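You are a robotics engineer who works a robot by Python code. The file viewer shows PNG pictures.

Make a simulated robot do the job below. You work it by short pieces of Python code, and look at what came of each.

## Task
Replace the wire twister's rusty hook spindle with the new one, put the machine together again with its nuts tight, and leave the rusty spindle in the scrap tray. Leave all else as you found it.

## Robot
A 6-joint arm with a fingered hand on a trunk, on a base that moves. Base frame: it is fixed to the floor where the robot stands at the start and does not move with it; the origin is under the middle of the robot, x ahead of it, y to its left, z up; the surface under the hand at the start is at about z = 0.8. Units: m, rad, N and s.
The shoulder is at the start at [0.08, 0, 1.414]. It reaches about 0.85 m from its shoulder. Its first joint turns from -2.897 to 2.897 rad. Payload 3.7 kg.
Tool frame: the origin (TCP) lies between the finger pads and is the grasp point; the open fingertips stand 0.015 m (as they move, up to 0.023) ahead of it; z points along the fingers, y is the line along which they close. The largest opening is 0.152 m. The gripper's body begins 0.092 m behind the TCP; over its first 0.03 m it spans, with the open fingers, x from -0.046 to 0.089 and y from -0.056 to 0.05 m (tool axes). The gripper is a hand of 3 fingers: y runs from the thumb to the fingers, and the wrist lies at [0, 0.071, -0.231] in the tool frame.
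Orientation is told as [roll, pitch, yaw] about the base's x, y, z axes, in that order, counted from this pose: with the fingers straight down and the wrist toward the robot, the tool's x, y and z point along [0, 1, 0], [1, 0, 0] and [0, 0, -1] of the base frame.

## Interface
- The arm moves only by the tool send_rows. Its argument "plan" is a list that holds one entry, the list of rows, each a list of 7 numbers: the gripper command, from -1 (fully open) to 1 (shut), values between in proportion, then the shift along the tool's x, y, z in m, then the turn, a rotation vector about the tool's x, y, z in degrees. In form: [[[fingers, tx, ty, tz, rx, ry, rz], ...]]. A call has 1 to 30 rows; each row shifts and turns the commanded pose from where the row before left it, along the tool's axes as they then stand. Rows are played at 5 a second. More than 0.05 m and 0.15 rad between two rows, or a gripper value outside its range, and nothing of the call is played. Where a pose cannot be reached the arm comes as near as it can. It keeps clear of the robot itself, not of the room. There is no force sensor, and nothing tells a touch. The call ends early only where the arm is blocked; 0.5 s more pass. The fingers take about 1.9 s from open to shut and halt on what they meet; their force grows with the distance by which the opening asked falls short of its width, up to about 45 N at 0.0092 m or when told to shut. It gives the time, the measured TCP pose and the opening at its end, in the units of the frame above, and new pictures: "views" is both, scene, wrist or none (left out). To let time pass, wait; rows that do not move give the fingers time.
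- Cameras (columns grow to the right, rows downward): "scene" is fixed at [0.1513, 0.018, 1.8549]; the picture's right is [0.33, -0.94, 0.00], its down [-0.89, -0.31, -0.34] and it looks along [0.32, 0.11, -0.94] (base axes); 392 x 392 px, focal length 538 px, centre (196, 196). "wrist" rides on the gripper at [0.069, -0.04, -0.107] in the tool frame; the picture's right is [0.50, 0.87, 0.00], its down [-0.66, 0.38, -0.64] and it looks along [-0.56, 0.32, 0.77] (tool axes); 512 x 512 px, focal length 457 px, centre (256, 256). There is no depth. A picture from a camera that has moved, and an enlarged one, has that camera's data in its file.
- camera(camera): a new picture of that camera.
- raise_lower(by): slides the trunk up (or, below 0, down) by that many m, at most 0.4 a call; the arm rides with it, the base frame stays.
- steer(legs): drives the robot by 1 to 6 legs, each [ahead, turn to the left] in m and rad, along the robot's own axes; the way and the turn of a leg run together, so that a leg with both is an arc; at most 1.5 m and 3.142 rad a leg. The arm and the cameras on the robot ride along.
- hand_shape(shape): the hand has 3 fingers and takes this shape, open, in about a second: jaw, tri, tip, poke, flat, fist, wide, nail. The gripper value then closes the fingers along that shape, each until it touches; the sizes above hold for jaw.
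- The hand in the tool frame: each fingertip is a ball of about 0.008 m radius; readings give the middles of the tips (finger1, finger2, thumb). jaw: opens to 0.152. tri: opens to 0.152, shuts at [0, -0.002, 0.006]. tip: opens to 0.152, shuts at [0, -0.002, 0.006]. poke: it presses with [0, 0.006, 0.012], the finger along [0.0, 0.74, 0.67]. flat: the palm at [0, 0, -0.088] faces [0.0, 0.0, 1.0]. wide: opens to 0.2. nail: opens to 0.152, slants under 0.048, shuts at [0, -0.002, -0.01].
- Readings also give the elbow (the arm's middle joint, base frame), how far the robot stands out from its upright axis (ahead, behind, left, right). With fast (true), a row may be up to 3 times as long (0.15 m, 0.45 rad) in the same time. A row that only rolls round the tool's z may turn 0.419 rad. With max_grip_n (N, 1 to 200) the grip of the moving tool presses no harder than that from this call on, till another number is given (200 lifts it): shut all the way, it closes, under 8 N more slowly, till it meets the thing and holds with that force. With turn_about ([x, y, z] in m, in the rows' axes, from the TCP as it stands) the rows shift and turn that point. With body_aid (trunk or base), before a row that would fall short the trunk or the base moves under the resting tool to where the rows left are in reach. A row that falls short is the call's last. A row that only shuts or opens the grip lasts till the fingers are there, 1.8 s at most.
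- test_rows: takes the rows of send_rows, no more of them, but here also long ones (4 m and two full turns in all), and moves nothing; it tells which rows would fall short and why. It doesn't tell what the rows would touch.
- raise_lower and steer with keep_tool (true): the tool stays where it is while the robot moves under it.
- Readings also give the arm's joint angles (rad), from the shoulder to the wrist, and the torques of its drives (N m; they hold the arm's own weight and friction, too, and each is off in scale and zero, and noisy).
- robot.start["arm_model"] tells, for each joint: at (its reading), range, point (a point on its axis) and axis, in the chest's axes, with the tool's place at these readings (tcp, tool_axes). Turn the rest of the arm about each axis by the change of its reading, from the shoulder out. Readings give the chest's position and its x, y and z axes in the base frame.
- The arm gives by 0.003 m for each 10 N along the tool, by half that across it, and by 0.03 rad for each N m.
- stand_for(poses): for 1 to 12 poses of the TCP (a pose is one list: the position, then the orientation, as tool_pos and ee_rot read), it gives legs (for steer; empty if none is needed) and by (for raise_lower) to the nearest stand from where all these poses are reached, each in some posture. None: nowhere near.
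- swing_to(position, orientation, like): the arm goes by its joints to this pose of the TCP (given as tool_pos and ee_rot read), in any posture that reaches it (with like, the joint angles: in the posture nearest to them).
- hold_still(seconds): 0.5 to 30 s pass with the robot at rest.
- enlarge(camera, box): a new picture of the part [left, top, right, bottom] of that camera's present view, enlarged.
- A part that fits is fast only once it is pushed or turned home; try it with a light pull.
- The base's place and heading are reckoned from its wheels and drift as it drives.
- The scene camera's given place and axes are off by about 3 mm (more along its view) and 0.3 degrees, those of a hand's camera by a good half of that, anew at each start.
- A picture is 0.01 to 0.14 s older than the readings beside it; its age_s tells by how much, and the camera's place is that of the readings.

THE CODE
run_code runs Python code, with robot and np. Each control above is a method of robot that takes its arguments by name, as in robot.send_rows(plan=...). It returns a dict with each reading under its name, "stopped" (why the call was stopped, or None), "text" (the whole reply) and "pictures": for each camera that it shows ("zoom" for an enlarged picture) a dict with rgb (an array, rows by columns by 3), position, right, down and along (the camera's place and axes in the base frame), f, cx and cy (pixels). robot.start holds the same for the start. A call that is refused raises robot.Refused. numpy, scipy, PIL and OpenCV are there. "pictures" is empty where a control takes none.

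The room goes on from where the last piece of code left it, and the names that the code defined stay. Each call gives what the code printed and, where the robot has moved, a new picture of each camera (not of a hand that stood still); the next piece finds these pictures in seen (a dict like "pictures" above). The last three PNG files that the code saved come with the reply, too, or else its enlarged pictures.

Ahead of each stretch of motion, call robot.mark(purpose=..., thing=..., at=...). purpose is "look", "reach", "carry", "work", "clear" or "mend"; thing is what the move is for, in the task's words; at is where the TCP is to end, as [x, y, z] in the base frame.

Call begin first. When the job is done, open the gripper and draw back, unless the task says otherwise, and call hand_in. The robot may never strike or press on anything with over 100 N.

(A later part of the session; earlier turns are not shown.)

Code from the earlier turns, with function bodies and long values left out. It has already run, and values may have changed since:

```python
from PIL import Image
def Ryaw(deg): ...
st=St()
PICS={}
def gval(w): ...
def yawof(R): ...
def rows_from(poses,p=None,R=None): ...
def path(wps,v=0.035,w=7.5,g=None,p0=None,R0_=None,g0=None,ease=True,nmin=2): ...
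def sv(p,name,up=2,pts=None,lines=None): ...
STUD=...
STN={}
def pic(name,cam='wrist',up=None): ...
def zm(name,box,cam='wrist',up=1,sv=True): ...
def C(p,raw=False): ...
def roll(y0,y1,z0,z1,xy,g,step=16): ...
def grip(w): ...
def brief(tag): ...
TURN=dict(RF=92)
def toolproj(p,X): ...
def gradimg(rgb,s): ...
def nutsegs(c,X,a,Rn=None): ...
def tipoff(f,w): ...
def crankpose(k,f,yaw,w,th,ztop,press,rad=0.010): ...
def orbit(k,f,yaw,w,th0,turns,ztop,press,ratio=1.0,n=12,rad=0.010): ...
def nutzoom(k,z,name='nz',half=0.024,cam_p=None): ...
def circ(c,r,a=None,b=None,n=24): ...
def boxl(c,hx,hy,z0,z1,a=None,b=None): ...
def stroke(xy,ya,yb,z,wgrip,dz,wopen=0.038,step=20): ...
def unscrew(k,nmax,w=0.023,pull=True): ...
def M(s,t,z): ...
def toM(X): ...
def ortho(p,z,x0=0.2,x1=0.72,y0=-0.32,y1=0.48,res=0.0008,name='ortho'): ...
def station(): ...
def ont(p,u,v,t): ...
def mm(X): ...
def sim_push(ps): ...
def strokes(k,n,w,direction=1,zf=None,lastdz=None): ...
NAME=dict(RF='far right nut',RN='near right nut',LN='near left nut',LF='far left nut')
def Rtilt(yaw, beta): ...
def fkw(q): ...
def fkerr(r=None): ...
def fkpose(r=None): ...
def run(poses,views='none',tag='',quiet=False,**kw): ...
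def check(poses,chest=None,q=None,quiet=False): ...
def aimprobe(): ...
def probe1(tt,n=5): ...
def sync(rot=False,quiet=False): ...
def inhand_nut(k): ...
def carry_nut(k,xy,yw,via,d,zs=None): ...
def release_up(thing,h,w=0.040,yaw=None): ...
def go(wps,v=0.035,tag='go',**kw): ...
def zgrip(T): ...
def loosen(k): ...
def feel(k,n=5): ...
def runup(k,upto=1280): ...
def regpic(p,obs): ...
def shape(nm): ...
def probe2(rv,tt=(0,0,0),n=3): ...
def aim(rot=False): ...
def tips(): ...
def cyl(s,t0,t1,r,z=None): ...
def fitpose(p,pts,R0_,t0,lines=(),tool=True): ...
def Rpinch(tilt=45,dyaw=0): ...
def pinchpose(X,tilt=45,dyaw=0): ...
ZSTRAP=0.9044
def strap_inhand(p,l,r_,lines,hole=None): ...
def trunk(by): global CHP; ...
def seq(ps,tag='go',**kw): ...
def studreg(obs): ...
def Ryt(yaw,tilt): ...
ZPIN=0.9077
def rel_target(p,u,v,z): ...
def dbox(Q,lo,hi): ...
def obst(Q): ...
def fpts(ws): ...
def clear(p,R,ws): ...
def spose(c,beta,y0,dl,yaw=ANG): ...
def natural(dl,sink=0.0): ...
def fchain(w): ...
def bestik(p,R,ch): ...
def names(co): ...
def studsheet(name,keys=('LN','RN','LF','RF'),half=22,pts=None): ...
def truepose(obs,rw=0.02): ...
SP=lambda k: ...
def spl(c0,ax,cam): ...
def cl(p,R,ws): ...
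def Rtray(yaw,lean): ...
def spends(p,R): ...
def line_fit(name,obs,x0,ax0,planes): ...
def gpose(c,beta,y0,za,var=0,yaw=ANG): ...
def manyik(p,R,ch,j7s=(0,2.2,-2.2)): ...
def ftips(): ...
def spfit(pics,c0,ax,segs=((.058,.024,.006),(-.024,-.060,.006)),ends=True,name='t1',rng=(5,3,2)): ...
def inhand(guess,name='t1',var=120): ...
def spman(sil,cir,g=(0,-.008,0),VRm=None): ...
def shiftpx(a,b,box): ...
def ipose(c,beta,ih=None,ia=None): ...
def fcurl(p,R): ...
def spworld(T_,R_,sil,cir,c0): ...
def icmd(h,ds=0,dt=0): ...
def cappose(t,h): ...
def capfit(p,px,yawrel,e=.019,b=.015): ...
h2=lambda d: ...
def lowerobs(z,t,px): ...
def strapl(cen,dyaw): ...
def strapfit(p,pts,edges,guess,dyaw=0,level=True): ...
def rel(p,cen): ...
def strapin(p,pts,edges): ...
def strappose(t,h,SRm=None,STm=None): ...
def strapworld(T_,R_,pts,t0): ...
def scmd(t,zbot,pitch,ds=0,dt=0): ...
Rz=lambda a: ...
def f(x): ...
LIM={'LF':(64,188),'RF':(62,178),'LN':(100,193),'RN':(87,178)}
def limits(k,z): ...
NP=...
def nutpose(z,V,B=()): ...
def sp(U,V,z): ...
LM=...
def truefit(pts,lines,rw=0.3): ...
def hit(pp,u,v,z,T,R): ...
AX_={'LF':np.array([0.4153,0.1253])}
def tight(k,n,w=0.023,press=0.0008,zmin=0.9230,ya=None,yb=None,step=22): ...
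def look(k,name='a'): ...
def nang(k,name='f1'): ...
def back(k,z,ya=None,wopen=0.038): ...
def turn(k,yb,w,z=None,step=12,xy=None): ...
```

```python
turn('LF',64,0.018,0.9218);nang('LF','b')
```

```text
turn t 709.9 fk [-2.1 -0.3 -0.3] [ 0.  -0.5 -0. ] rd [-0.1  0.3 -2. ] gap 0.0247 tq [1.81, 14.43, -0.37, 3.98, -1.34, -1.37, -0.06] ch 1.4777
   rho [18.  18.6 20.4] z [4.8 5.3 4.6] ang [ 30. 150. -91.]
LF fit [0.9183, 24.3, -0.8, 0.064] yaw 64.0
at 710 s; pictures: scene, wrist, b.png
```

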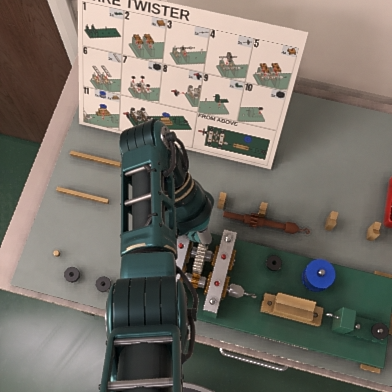

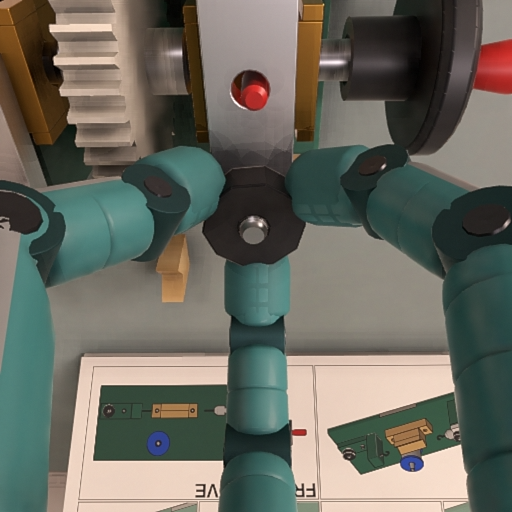

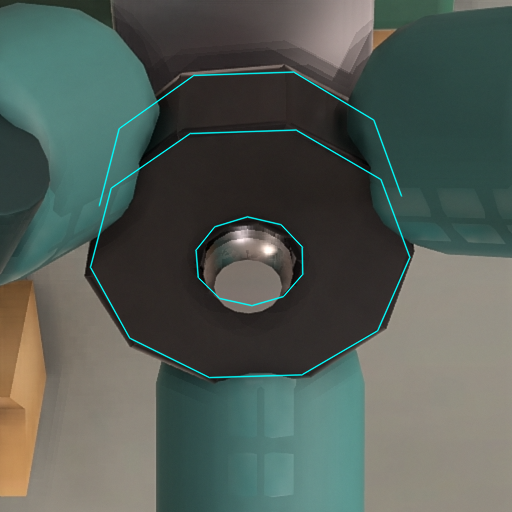

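```python
AX_['LF']=np.array([0.4160,0.1253])
back('LF',0.9218)
turn('LF',128,0.018,0.9218);nang('LF','b');pz=look('LF')
```

```text
back t 712.7 fk [-2.2 -1.4  0.9] [-0.1 -0.1  0.2] rd [-0.2 -1.3  0.2] gap 0.0366 tq [0.1, 8.2, -0.04, 5.46, -0.12, 0.72, -0.17] ch 1.4773
turn t 715.0 fk [-2.4 -2.  -0.7] [-0.2  0.2  0.2] rd [ 0.2 -1.8 -1.3] gap 0.025 tq [0.33, 11.39, 0.11, 4.51, -0.52, -0.01, -0.14] ch 1.4762
   rho [19.2 18.1 17.8] z [5.3 5.  4.6] ang [ 30. 148. -91.]
LF fit [0.9185, 4.8, 2.4, 0.086] yaw 128.1
at 715 s; pictures: scene, wrist, b.png, a.png
```

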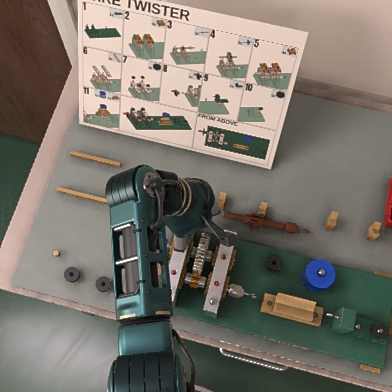

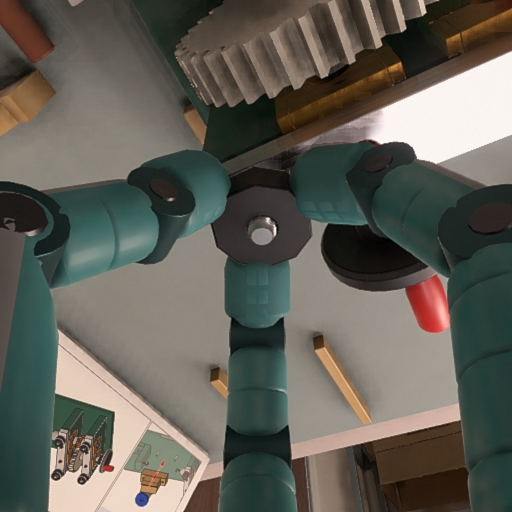

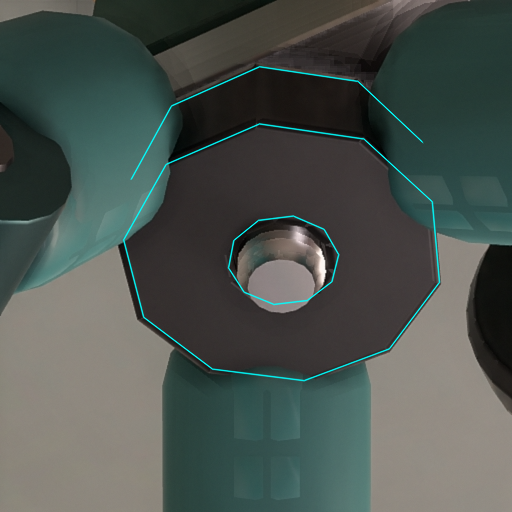

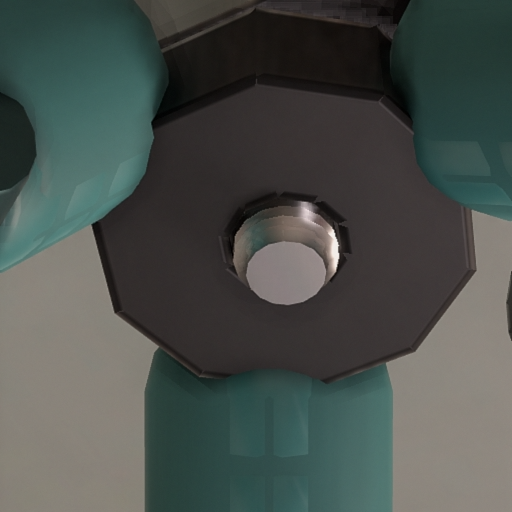

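```python
turn('LF',96,0.018,0.9218,step=10);nang('LF','b')
```

```text
turn t 716.5 fk [-2.6 -1.  -0.2] [-0.1 -0.   0.3] rd [-0.1 -2.3 -1.4] gap 0.0253 tq [-0.82, 14.8, -0.75, 5.66, -0.14, -0.2, -0.05] ch 1.4761
   rho [19.2 18.1 17.8] z [5.3 4.2 4.6] ang [ 30. 151. -91.]
LF fit [0.9191, 9.0, 2.1, 0.082] yaw 96.2
at 717 s; pictures: scene, wrist, b.png
```

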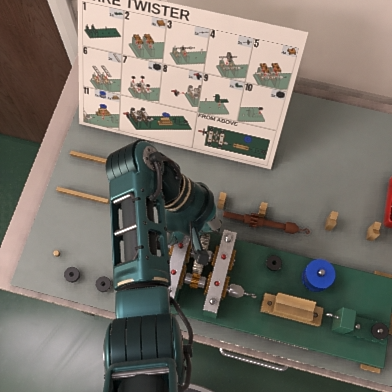

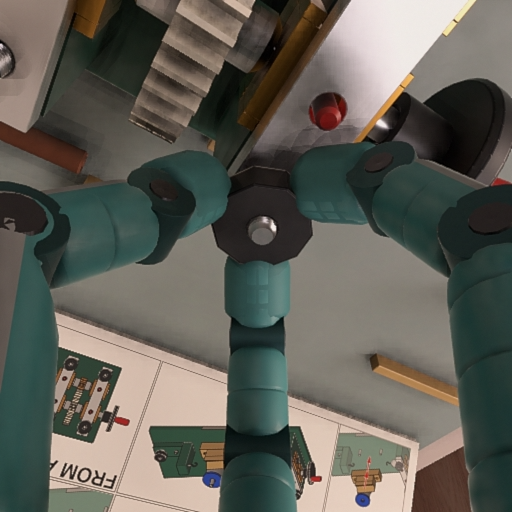

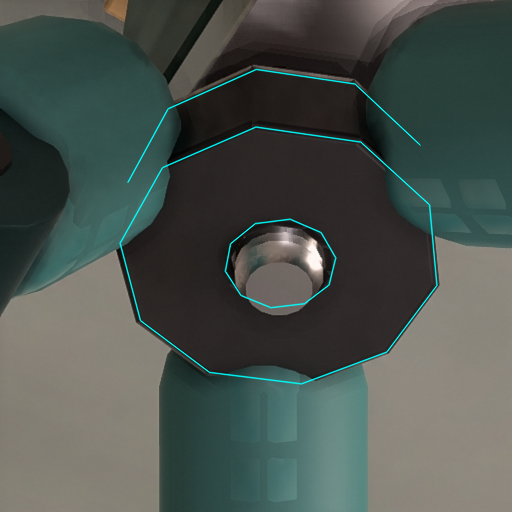

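```python
turn('LF',64,0.018,0.9218,step=12);nang('LF','b');pz=look('LF')
```

```text
turn t 717.8 fk [-2.8 -2.6 -0.3] [-0.4 -0.   0.6] rd [-1.6 -2.4 -2.6] gap 0.0251 tq [-0.81, 15.87, -0.17, 5.52, 0.14, -0.51, 0.05] ch 1.4761
   rho [19.2 18.1 17.8] z [5.3 4.2 4.6] ang [ 30. 151. -91.]
LF fit [0.9187, 16.6, 0.0, 0.074] yaw 64.4
at 718 s; pictures: scene, wrist, b.png, a.png
```

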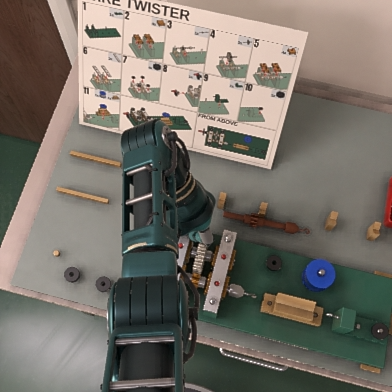

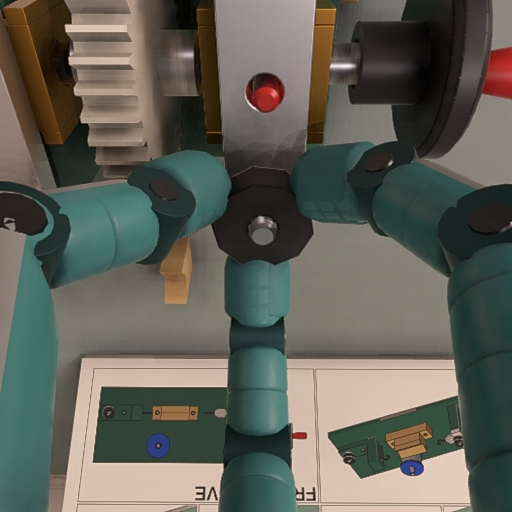

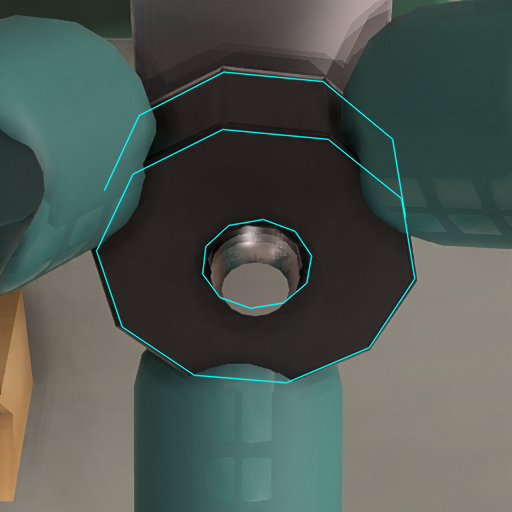

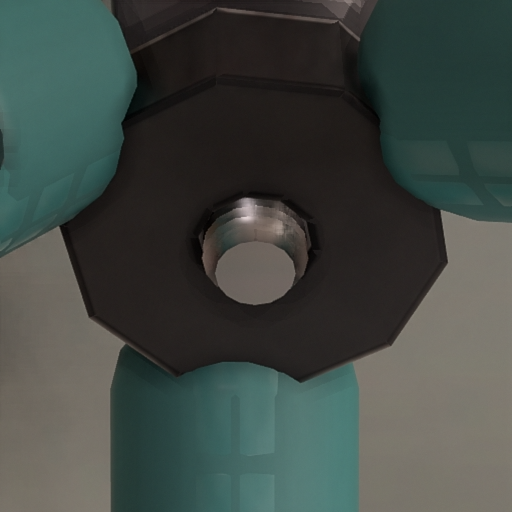

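```python
back('LF',0.9218,ya=150)
nang('LF','a')
turn('LF',110,0.018,0.9218,step=10);nang('LF','b')
```

```text
back t 720.3 fk [-2.4 -1.7  0.7] [-0.3 -0.   0.1] rd [-1.  -1.4 -0.2] gap 0.0402 tq [0.36, 9.52, -0.38, 5.26, -0.32, 0.53, -0.17] ch 1.477
LF fit [0.9201, 17.4, 1.4, 0.131] yaw 150.1
turn t 722.4 fk [-4.8 -2.  -1.8] [0.  0.1 0.9] rd [-5.3 -1.9 -2.3] gap 0.0295 tq [-0.52, 15.33, -0.67, 5.98, -0.54, 0.44, 0.56] ch 1.4768
   rho [16.7 21.  18.7] z [2.8 5.  2.9] ang [ 30. 151. -92.]
LF fit [0.9193, 23.2, 1.0, 0.077] yaw 110.7
at 722 s; pictures: scene, wrist, a.png, b.png
```

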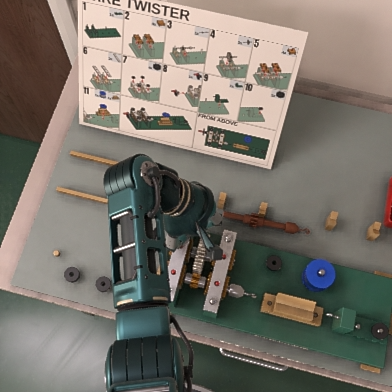

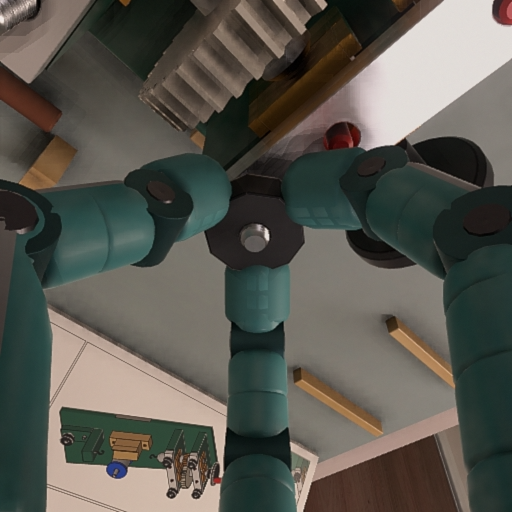

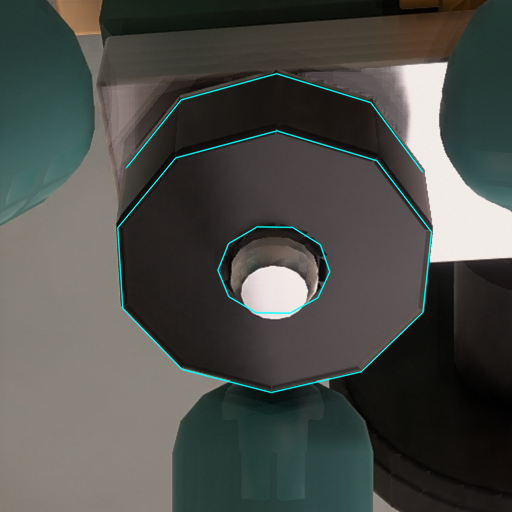

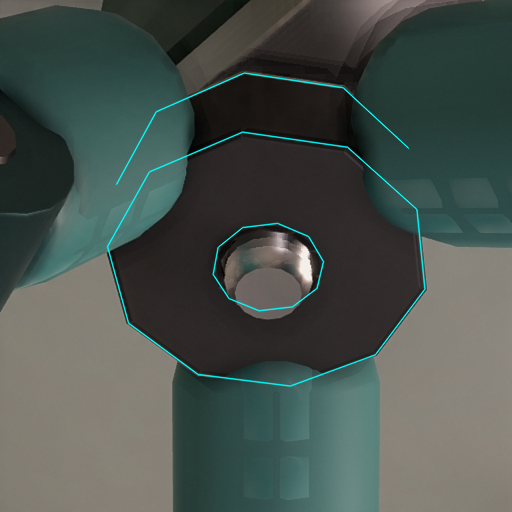

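```python
turn('LF',85,0.018,0.9222,step=8);nang('LF','b')
```

```text
turn t 723.9 fk [-4.6 -1.2 -1.1] [-0.2  0.2  1.7] rd [-3.7 -1.6 -2.9] gap 0.0293 tq [0.81, 17.28, -0.77, 5.39, -0.9, 0.37, 0.79] ch 1.4778
   rho [16.2 21.3 18.7] z [3.6 4.9 2.9] ang [ 29. 149. -92.]
LF fit [0.9209, 2.8, -0.5, 0.077] yaw 86.3
at 724 s; pictures: scene, wrist, b.png
```

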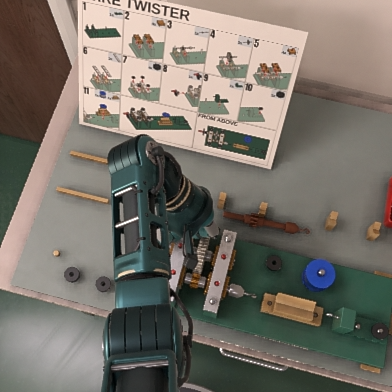

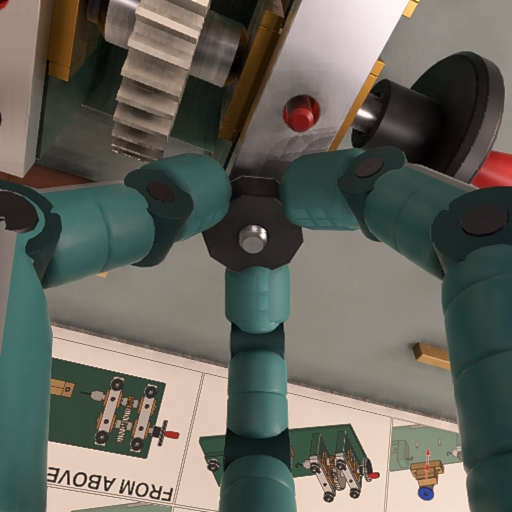

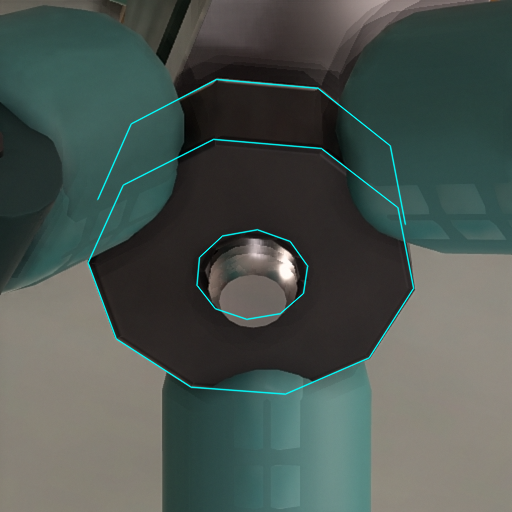

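```python
import os,glob,time
L=[]
for n_,v in list(globals().items()):
    if isinstance(v,dict) and 'rgb' in v: L.append((v.get('stn',-1),n_,v['rgb'].shape,round(v['f'])))
    elif isinstance(v,dict):
        for k2,v2 in v.items():
            if isinstance(v2,dict) and 'rgb' in v2: L.append((v2.get('stn',-1),n_+'.'+str(k2),v2['rgb'].shape,round(v2['f'])))
L.sort(key=lambda x:str(x[0]).zfill(4))
print(L[:70])
print(sorted([(round(os.path.getmtime(f)),f) for f in glob.glob('*.png')])[:80])
```

```text
[(-1, 'seen.scene', (392, 392, 3), 538), (-1, 'seen.wrist', (512, 512, 3), 457), (-1, 'W0', (512, 512, 3), 457), (-1, 'pm', (392, 392, 3), 1508), (-1, 'PICS.W1', (512, 512, 3), 457), (-1, 'W1', (512, 512, 3), 457), (-1, 'P.W1', (512, 512, 3), 457), (1, 'PICS.A1', (512, 512, 3), 457), (1, 'PICS.A1a', (512, 512, 3), 975), (1, 'PICS.A1b', (512, 512, 3), 1800), (1, 'PICS.A1c', (512, 512, 3), 1950), (1, 'A1', (512, 512, 3), 457), (1, 'P.A1', (512, 512, 3), 457), (1, 'P.A1a', (512, 512, 3), 975), (1, 'P.A1b', (512, 512, 3), 1800), (1, 'P.A1c', (512, 512, 3), 1950), (2, 'PICS.A2', (512, 512, 3), 457), (2, 'PICS.A2a', (512, 512, 3), 2600), (2, 'PICS.A2b', (512, 512, 3), 2600), (2, 'PICS.A2c', (512, 512, 3), 2600), (2, 'P.A2', (512, 512, 3), 457), (2, 'P.A2a', (512, 512, 3), 2600), (2, 'P.A2b', (512, 512, 3), 2600), (2, 'P.A2c', (512, 512, 3), 2600), (2, 'A2', (512, 512, 3), 457), (3, 'PICS.A3', (512, 512, 3), 457), (3, 'PICS.A3a', (512, 512, 3), 2340), (3, 'PICS.A3b', (512, 512, 3), 2543), (3, 'PICS.A3c', (512, 512, 3), 2600), (3, 'P.A3', (512, 512, 3), 457), (3, 'P.A3a', (512, 512, 3), 2340), (3, 'P.A3b', (512, 512, 3), 2543), (3, 'P.A3c', (512, 512, 3), 2600), (3, 'A3', (512, 512, 3), 457), (5, 'PICS.A4', (512, 512, 3), 457), (5, 'PICS.A4a', (512, 512, 3), 2340), (5, 'PICS.A4b',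 (512, 512, 3), 2600), (5, 'PICS.A4c', (512, 512, 3), 2600), (5, 'PICS.A4d', (512, 512, 3), 1114), (5, 'P.A4', (512, 512, 3), 457), (5, 'P.A4a', (512, 512, 3), 2340), (5, 'P.A4b', (512, 512, 3), 2600), (5, 'P.A4c', (512, 512, 3), 2600), (5, 'P.A4d', (512, 512, 3), 1114), (6, 'PICS.A5', (512, 512, 3), 457), (6, 'PICS.A5a', (512, 512, 3), 2340), (6, 'PICS.A5b', (512, 512, 3), 2600), (6, 'PICS.A5c', (512, 512, 3), 2600), (6, 'PICS.A5d', (512, 512, 3), 1114), (6, 'PICS.A5e', (512, 512, 3), 1376), (6, 'PICS.A5f', (512, 512, 3), 2925), (6, 'P.A5', (512, 512, 3), 457), (6, 'P.A5a', (512, 512, 3), 2340), (6, 'P.A5b', (512, 512, 3), 2600), (6, 'P.A5c', (512, 512, 3), 2600), (6, 'P.A5d', (512, 512, 3), 1114), (6, 'P.A5e', (512, 512, 3), 1376), (6, 'P.A5f', (512, 512, 3), 2925), (18, 'PICS.n1', (512, 512, 3), 2340), (18, 'P.n1', (512, 512, 3), 2340), (19, 'PICS.B1', (512, 512, 3), 1017), (19, 'P.B1', (512, 512, 3), 1017), (20, 'PICS.B2', (512, 512, 3), 1017), (20, 'P.B2', (512, 512, 3), 1017), (21, 'PICS.B3', (512, 512, 3), 1017), (21, 'P.B3', (512, 512, 3), 1017), (22, 'PICS.B4', (512, 512, 3), 457), (22, 'PICS.B4a', (512, 512, 3), 1170), (22, 'PICS.B4b', (512, 512, 3), 2600), (22, 'P.B4', (512, 512, 3), 457)]
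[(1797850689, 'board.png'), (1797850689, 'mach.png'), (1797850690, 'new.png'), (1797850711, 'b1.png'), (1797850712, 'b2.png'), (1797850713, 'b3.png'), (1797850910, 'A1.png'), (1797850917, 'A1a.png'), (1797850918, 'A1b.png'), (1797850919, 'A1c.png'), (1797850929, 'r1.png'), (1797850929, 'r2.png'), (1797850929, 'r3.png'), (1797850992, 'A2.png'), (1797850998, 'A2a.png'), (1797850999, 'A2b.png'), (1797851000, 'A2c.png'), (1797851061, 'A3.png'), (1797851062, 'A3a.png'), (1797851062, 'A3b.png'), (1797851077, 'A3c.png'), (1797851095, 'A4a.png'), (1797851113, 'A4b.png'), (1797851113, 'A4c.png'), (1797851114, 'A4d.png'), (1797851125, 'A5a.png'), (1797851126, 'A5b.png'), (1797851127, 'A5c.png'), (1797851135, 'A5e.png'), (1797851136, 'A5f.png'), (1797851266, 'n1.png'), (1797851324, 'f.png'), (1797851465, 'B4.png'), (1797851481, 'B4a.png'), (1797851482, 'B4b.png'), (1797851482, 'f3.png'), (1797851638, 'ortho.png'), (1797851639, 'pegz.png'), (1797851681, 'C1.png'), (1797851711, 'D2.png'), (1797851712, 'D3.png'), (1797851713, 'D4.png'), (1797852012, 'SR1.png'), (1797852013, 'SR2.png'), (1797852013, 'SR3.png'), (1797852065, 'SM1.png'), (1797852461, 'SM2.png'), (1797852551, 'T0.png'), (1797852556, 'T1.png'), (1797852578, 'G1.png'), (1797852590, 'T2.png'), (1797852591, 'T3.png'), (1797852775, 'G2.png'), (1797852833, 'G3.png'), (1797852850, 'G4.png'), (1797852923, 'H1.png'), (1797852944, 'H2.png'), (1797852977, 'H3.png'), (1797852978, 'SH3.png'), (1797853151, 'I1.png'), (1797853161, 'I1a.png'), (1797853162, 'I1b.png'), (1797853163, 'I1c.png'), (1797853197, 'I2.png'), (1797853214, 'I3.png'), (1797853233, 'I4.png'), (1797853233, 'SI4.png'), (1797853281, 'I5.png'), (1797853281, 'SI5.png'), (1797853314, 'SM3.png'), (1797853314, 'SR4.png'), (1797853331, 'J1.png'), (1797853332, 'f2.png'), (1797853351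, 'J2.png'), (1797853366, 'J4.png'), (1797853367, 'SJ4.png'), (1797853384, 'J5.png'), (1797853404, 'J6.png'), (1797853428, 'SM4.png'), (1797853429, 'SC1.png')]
at 724 s; pictures: none, as the robot has not moved
```

```python
ims=[PICS[n_]['rgb'] for n_ in ['A2a','A3a','A3b','A4a','A5a']]+[look('LF','c')['rgb']]
Image.fromarray(np.vstack([np.hstack(ims[:3]),np.hstack(ims[3:])])).save('a.png')
for n_ in ['A2a','A3a','A3b','A4a','A5a']: print(n_,PICS[n_]['f'],STN[PICS[n_]['stn']][0],yawof(STN[PICS[n_]['stn']][1]))
```

```text
A2a 2599.9 [0.4205 0.05   0.945 ] 94.0
A3a 2339.9 [0.4208 0.0449 0.922 ] 85.0
A3b 2543.3 [0.4208 0.0449 0.922 ] 85.0
A4a 2339.9 [0.4208 0.0449 0.922 ] 177.0
A5a 2339.9 [0.4208 0.0449 0.922 ] 177.0
at 724 s; pictures: c.png, a.png
```

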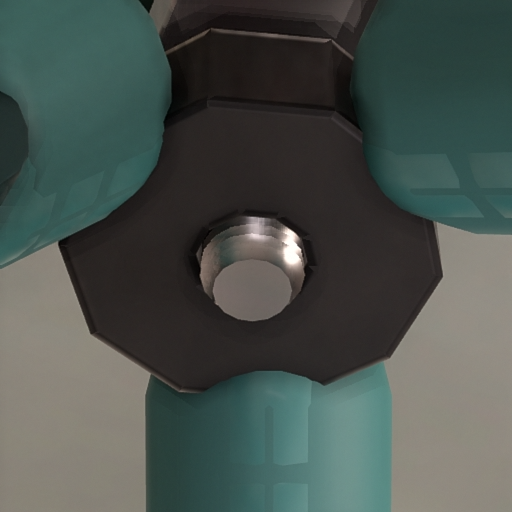

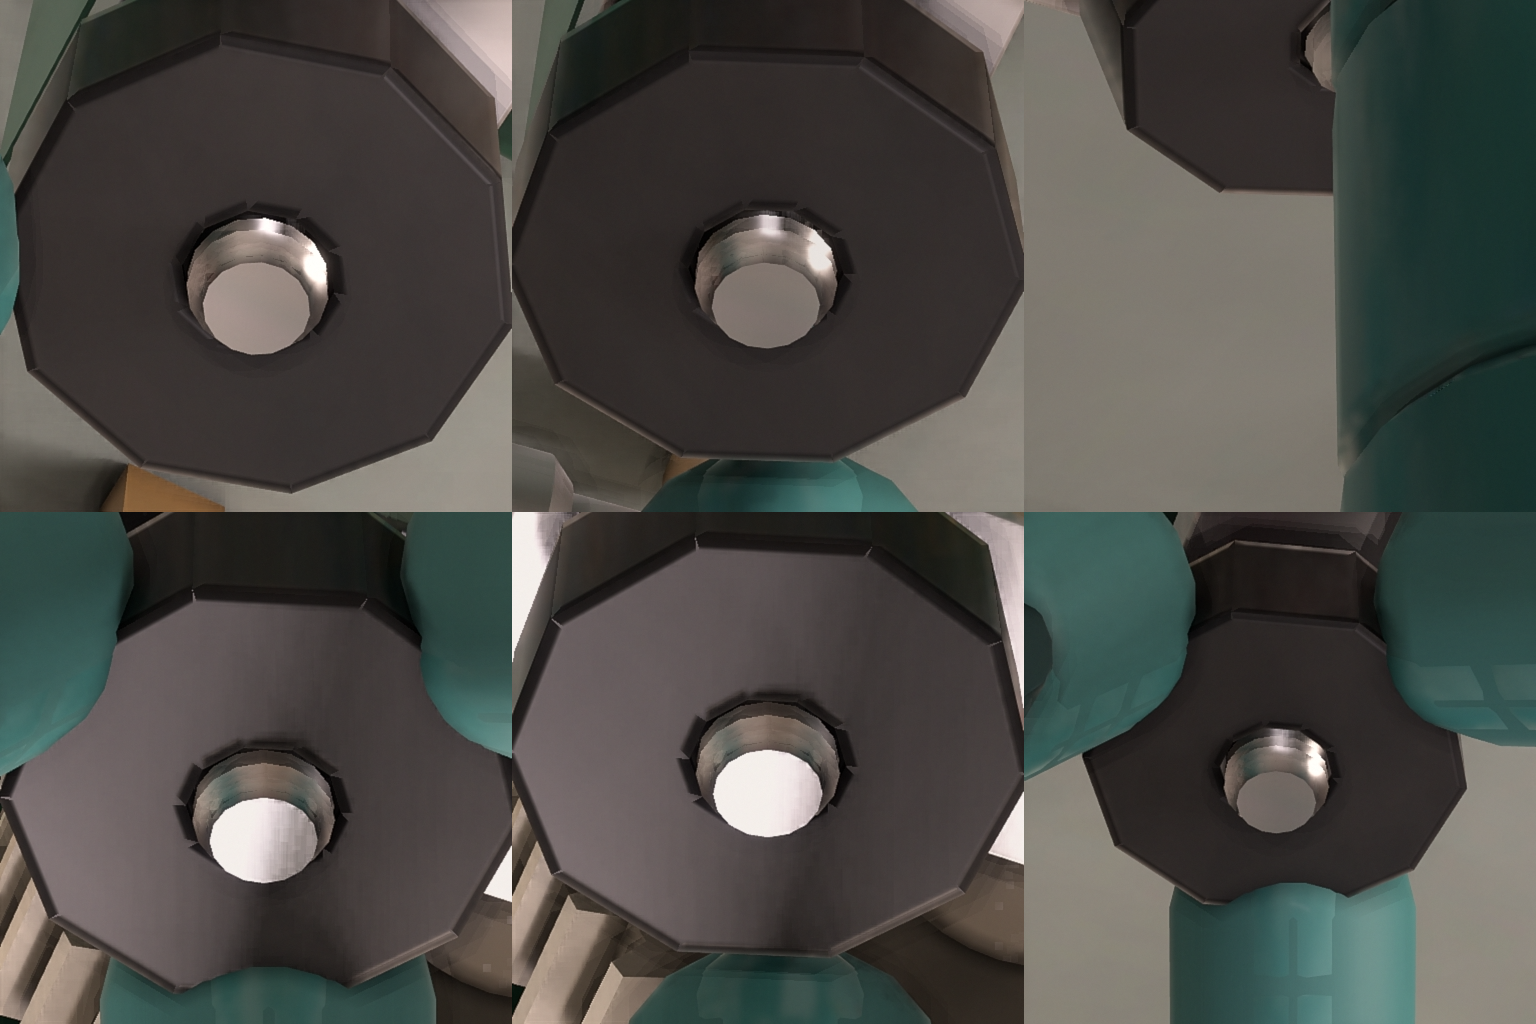

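```python
za=zm('a',[262,72,342,152]);zb=zm('b',[432,0,512,80]);zc=zm('c',[150,255,200,320],'scene',2)
```

```text
at 724 s; pictures: a.png, b.png, c.png
```

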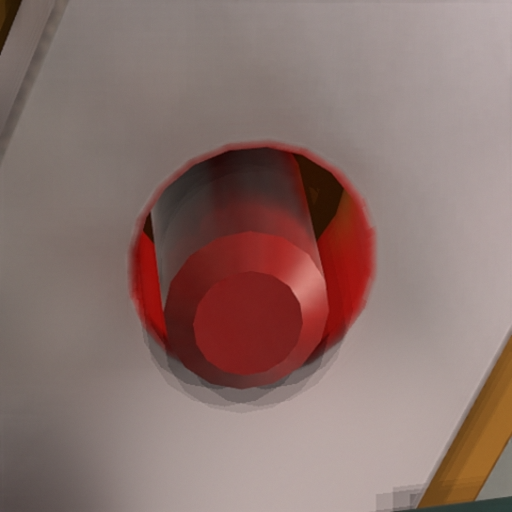

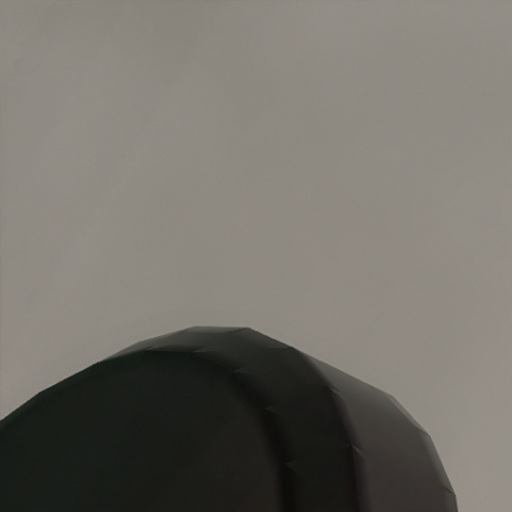

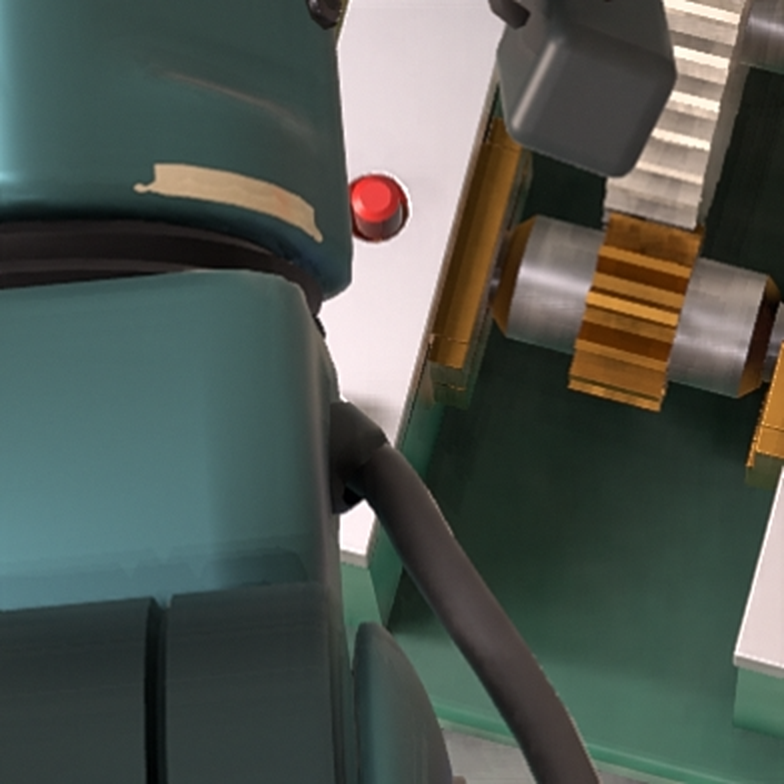

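```python
NP['LN']=np.array([0.278,0.3117])
def to_nut(k_prev,k,via,yaw,zh=0.852):
    robot.mark(purpose='clear',thing=NAME[k_prev],at=[*st.p[:2],0.95])
    x0=st.p.copy()
    ps=[(x0+[0,0,0.0008],st.R,gval(0.040))]+[(x0+[0,0,h],st.R,gval(0.040)) for h in (0.008,0.022)]
    n0=len(ps)
    ps+=path(via+[((*NP[k],zh+0.045),yaw,gval(0.044)),((*NP[k],zh),yaw,gval(0.044))],p0=ps[-1][0],R0_=ps[-1][1],g0=gval(0.040),v=0.035)
    assert check(ps)[0]<5e-4
    t=robot.test_rows(plan=[rows_from(ps[:30])])['text'];assert 'every row' in t,t
    run(ps[:n0],tag='clear',quiet=True)
    robot.mark(purpose='reach',thing=NAME[k],at=[*NP[k],0.8305])
    run(ps[n0:],tag='hover nut',quiet=True);brief('hover');sync()
to_nut('LF','LN',[((0.385,0.17,0.962),120),((0.31,0.28,0.94),180)],193)
p=pic('_w');c=C(p)
sv(c,'a',2,lines=nutsegs(c,np.array([*NP['LN'],0.8285]),0))
zm('b',[140,205,260,325],'scene',2)
```

```text
check: n 20 worst 0.0 margin 0.106 max dq 0.14 end q [-0.94  0.23  0.    1.2  -0.55 -0.94 -2.21]
hover t 729.7 fk [-1.6 -2.4  0.1] [-0.   0.   0.1] rd [-0.7 -0.1 -0.9] gap 0.0444 tq [-0.14, 9.07, -0.66, 4.5, -0.34, 0.38, -0.05] ch 1.4769
   sync [-0.  -0.1 -0.1]
at 730 s; pictures: scene, wrist, a.png, b.png
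```

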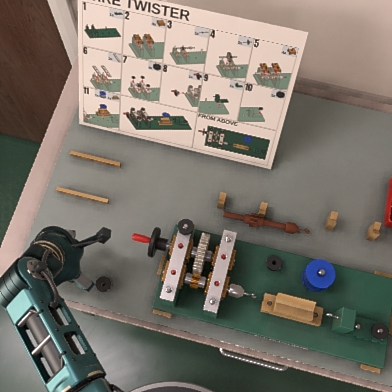

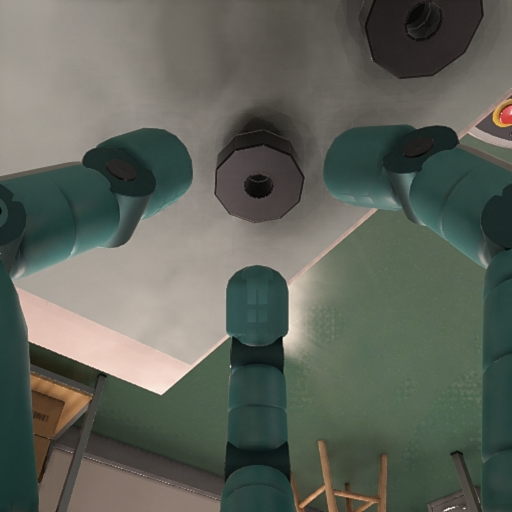

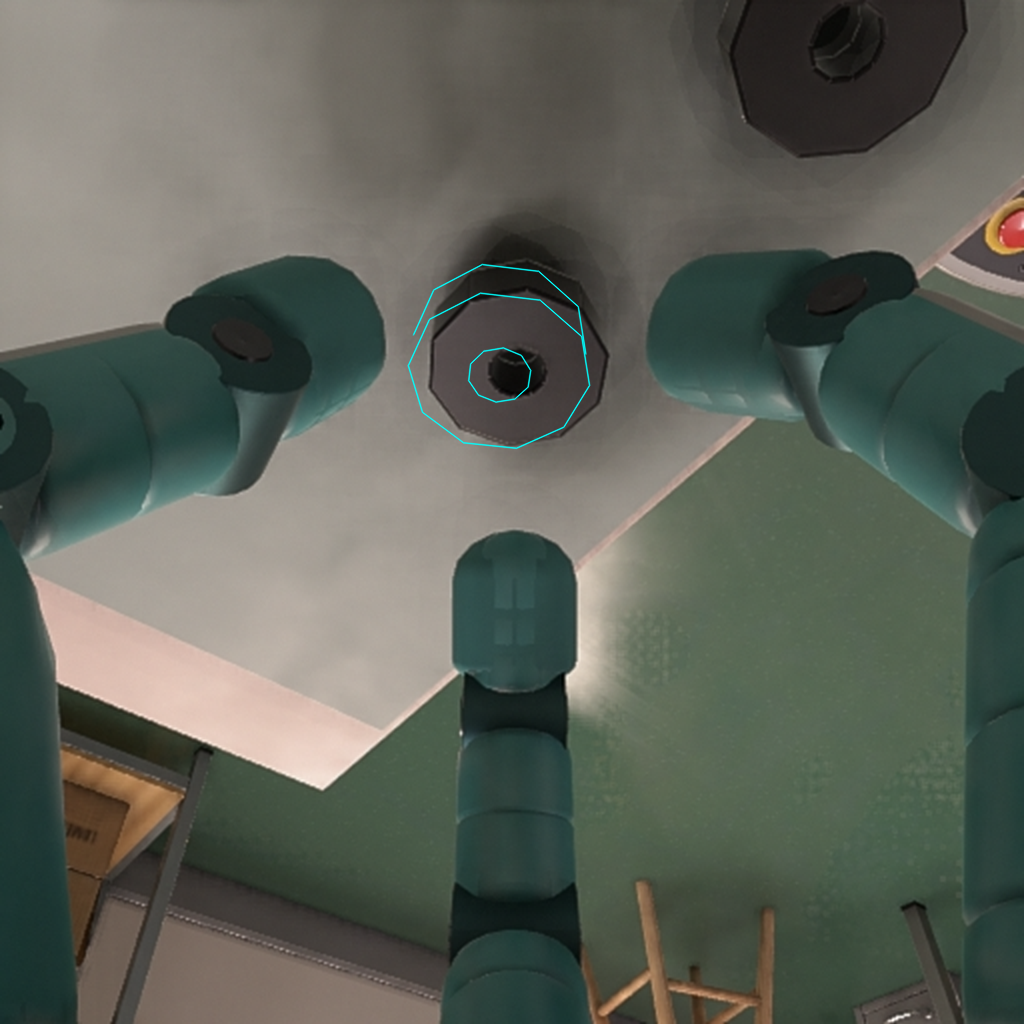

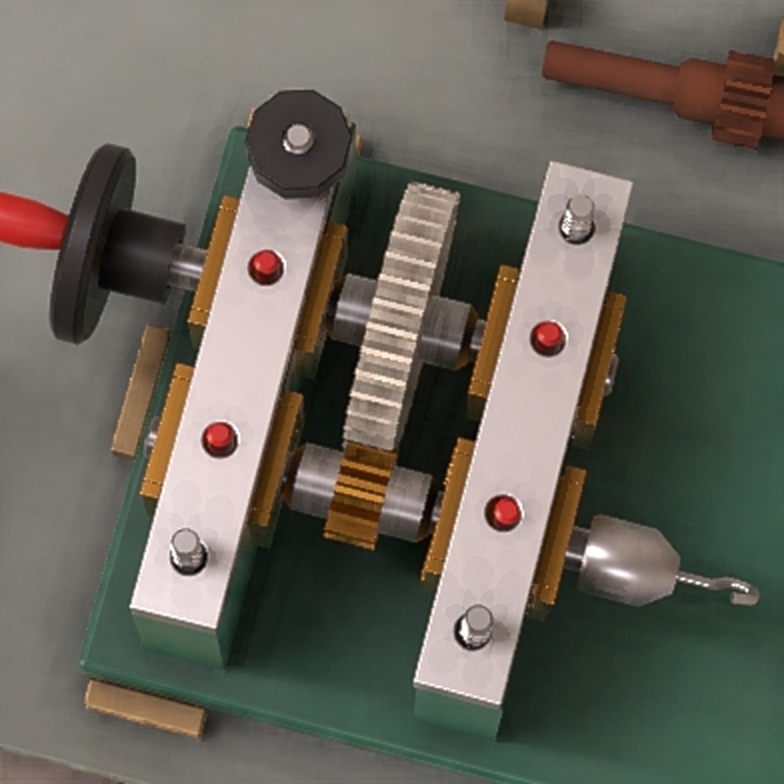

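```python
t_=rel_target(p,258.5,185.5,0.8285);print(t_,st.p)
def pick(k,xy,yaw,zg=0.8305):
    ps=[(np.array([*xy,zg+z]),Ryaw(yaw),gval(w)) for z,w in [(0.0155,0.042),(0.0075,0.040),(0.002,0.040),(0,0.040)]]
    ps+=[(np.array([*xy,zg]),Ryaw(yaw),gval(0.023))]
    seq(ps,'grip nut');ftips()
    assert 0.0245<st.r['finger_gap']<0.031
def bring(k,via,yaw,off=(0.0008,0.001)):
    tg=np.array([*(STUD[k]+off),0.947])
    robot.mark(purpose='carry',thing=NAME[k],at=[*STUD[k],0.9245])
    d=(np.array(via[-1][0][:2])-tg[:2]);d*=0.004/np.linalg.norm(d)
    ps=path([((*st.p[:2],st.p[2]+0.03),None,st.g,0.02)]+via+[((*(tg[:2]+d),0.956),yaw),(tg,yaw,st.g,0.008)],v=0.035)
    seq(ps,'carry nut');sync();ftips()
pick('LN',t_[:2],193,0.8308)
bring('LN',[((0.28,0.29,0.925),None),((0.293,0.18,0.962),None)],193)
z1=zm('a',[186,110,336,260],'wrist',2)
```

```text
seen at [-64.6 275.9 828.5] station-aim [-1.6 -1.9  0. ]
[0.278  0.3111 0.8285] [0.278  0.3116 0.8519]
  check: n 5 worst 0.0 margin 0.802 max dq 0.05 end q [-0.94  0.25  0.    1.08 -0.59 -0.86 -2.15]
grip nut t 731.9 fk [-1.9 -2.7 -0.3] [-0.  -0.1  0.1] rd [-1.  -2.3 -2.4] gap 0.0263 tq [-0.51, 8.96, -0.36, 4.73, -0.25, 0.35, -0.07] ch 1.4769
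   rho [20.6 19.3 19.1] z [6.2 5.5 5. ] ang [ 30. 150. -89.]
  check: n 11 worst 0.0 margin 0.035 max dq 0.18 end q [-0.4  -0.11  0.    1.97 -0.12 -1.18 -2.97]
carry nut t 734.6 fk [-2.8 -1.9  0.4] [0.1 0.  0.1] rd [-0.  -2.5  0.2] gap 0.0257 tq [-0.72, 5.18, -0.33, 5.72, -0.09, 0.58, -0.12] ch 1.4769
   sync [-0.3  0.2  0.4] 
   rho [20.6 19.3 18.3] z [6.2 5.5 6.5] ang [ 30. 150. -93.]
at 735 s; pictures: scene, wrist, a.png
```

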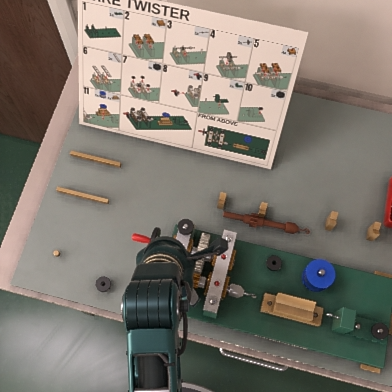

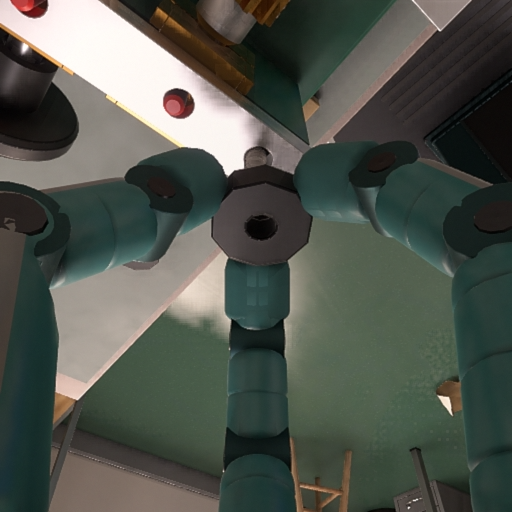

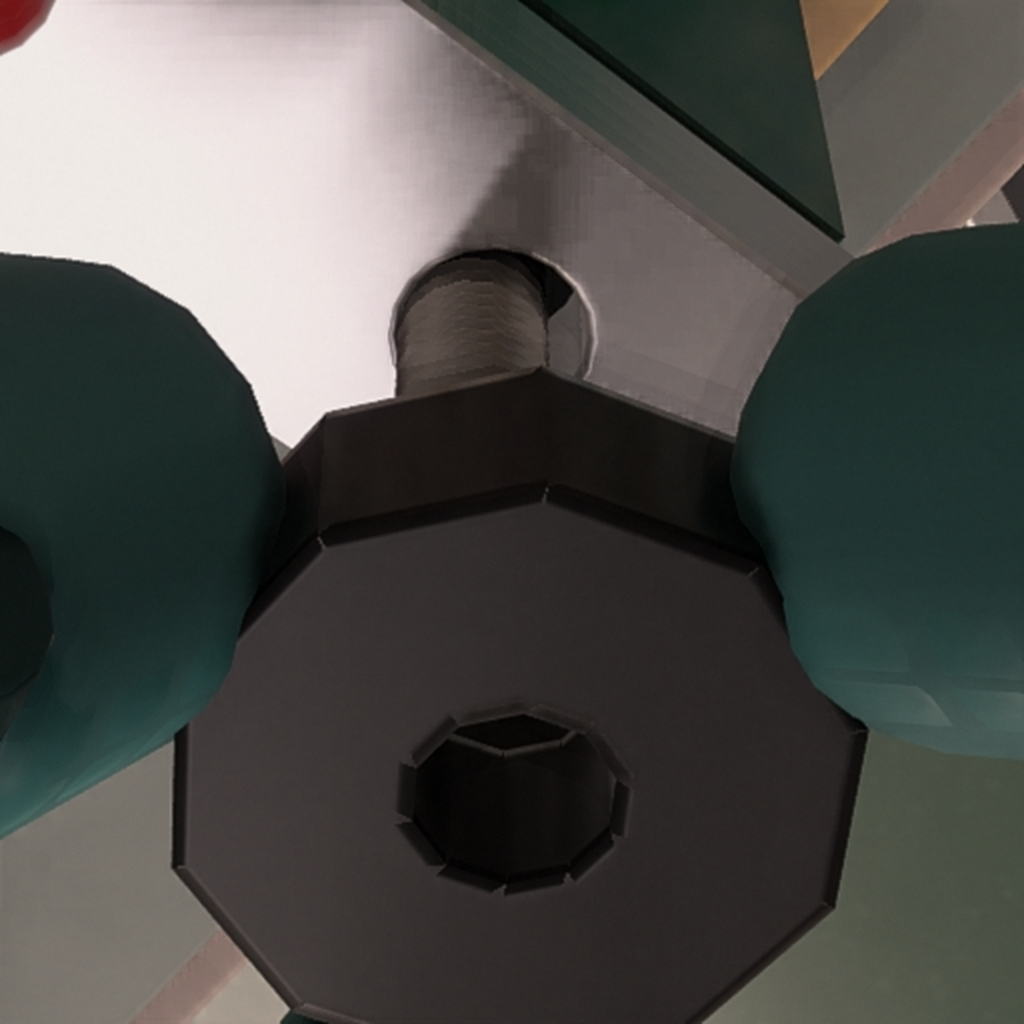

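```python
z2=zm('a',[0,0,90,90]);z3=zm('b',[140,50,320,230]);z4=zm('c',[400,0,490,90])
N,NR=nutpose(z1,{0:(547,487),1:(759,565),2:(866,733),3:(834,908),6:(298,1012),7:(172,867),9:(318,537)},{0:(540,366),9:(325,413)})
```

```text
res 2.4 top-stn [ 0.1 -1.7  1. ] tilt [0.3 0.4] ang 21.0 bottom-stn [  0.   -1.6 -15. ]
at 735 s; pictures: a.png, b.png, c.png
```

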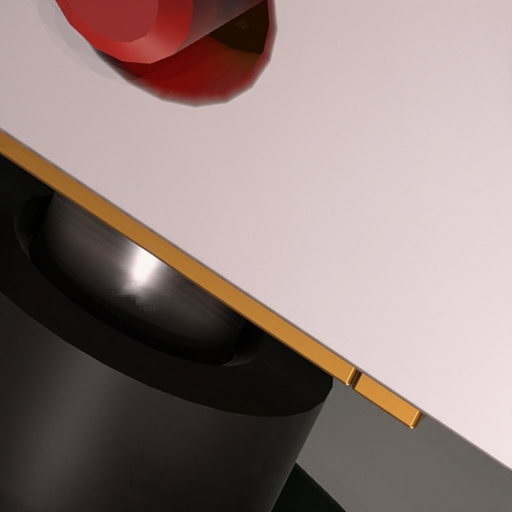

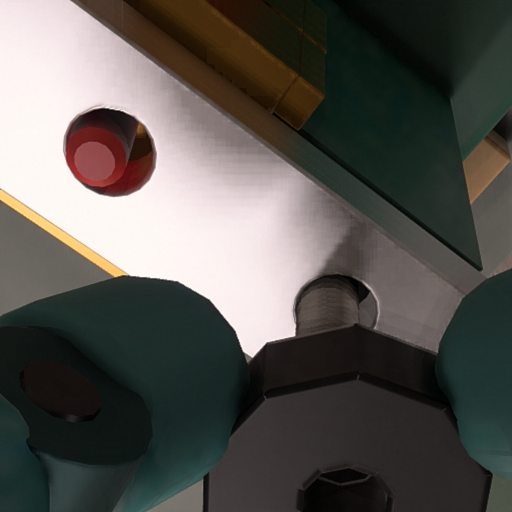

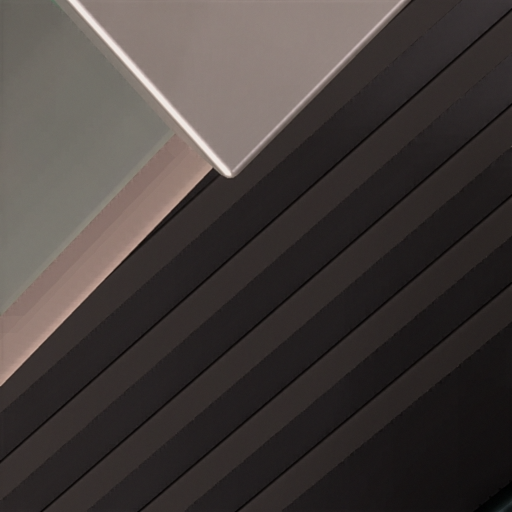

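```python
LM['pLF']=sp(266,263,ZPIN);LM['pLN']=sp(217,436,ZPIN)
Tt,Rt=truefit([(z2,LM['pLF'],122,5),(z3,LM['pLN'],94,160),(z4,LM['cRN1'],230,177)],[])
print('TCP',Tt,'aim',st.p,'stn',STN[z1['stn']][0])
print('stud base',hit(z1,473/2,328/2,ZSTRAP,Tt,Rt),'map',LM['LN'])
for dz in (0.001,0,-0.001): print('nut top',hit(z1,514/2,797/2,Tt[2]+dz,Tt,Rt))
```

```text
true-stn [ 0.4 -0.3  0.2] rot [ 0.08  0.01 -0.03] res 0.3
TCP [0.2977 0.1139 0.9474] aim [0.2995 0.1161 0.9474] stn [0.2973 0.1142 0.9472]
stud base [0.2983 0.1146 0.9044] map [0.2984 0.1148 0.9235]
nut top [0.2981 0.112  0.9484]
nut top [0.2976 0.1125 0.9474]
nut top [0.2971 0.1131 0.9464]
at 735 s; pictures: none, as the robot has not moved
```

```python
xy=st.p[:2]+[0.0006,0.0026]
ps=[(np.array([*xy,z]),Ryaw(193),st.g) for z in (0.945,0.942,0.939,0.9365,0.9345)]
seq(ps,'nut on');ftips()
z1b=zm('a',[186,110,336,260],'wrist',1)
```

```text
check: n 5 worst 0.0 margin 0.046 max dq 0.02 end q [-0.4  -0.11  0.    1.93 -0.13 -1.13 -2.95]
nut on t 736.1 fk [-2.2 -1.8  0.4] [-0.1 -0.1 -0. ] rd [-1.3 -1.8 -0.8] gap 0.0253 tq [-0.36, 4.43, -0.39, 5.01, 0.49, 0.65, 0.25] ch 1.4773
   rho [20.6 19.3 18.3] z [6.2 5.5 6.5] ang [ 30. 150. -93.]
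at 736 s; pictures: scene, wrist, a.png
```

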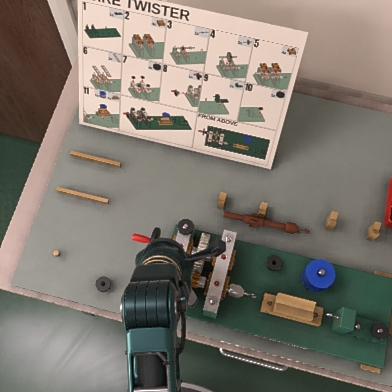

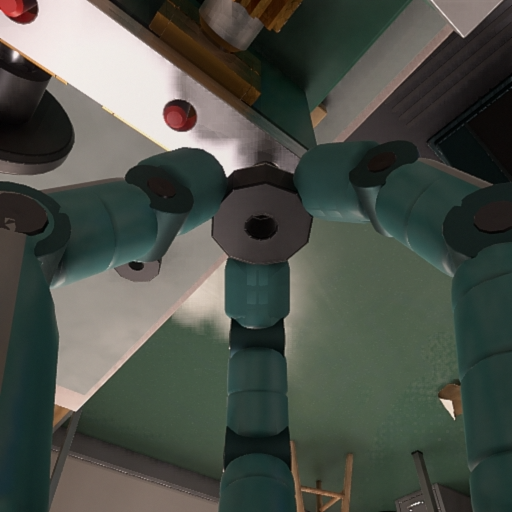

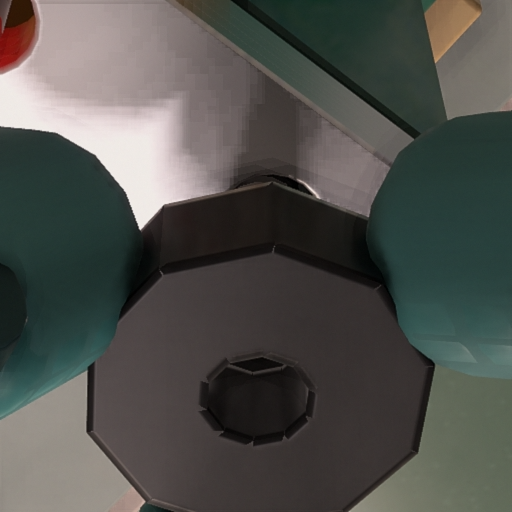

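```python
k='LN';AX_[k]=np.array([0.2998,0.1164])
ps=[(np.array([*xy,z]),Ryaw(193),st.g) for z in (0.931,0.9275,0.9255,0.9242)]
seq(ps,'nut seat')
robot.mark(purpose='work',thing=NAME[k],at=[*AX_[k],0.922])
ps=roll(193,100,0.9242,0.9238,AX_[k]+[0.001,0],st.g,step=20)
seq(ps,'stroke1');ftips()
TURN[k]=1360
pz=look(k,'a')
tight(k,2);ftips();pz=look(k,'b')
```

```text
check: n 4 worst 0.0 margin 0.053 max dq 0.02 end q [-0.4  -0.11  0.    1.89 -0.13 -1.09 -2.95]
nut seat t 737.4 fk [-1.6 -2.   1.3] [-0.  -0.1  0.1] rd [-0.6 -3.1 -1.1] gap 0.0258 tq [-1.03, 4.28, -0.58, 4.4, 0.62, 0.48, 0.14] ch 1.4773
  check: n 6 worst 0.0 margin 0.064 max dq 0.39 end q [-0.56  0.15  0.    1.59 -0.69 -1.94 -1.38]
Traceback (most recent call last):
  File "code244", line 7, in <module>
    seq(ps,'stroke1');ftips()
    ~~~^^^^^^^^^^^^^^
  File "code89", line 11, in seq
    run(ps,tag=tag,quiet=True,**kw);brief(tag)
    ~~~^^^^^^^^^^^^^^^^^^^^^^^^^^^^
  File "code51", line 12, in run
    r=_run(poses[k:k+30],views=views if k+30>=len(poses) else 'none',tag=tag,quiet=quiet or k+30<len(poses),**kw)
  File "code10", line 56, in run
    r=robot.send_rows(**a)
Refused: row 1 steps farther than a row can; nothing moved
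at 737 s; pictures: scene, wrist
```

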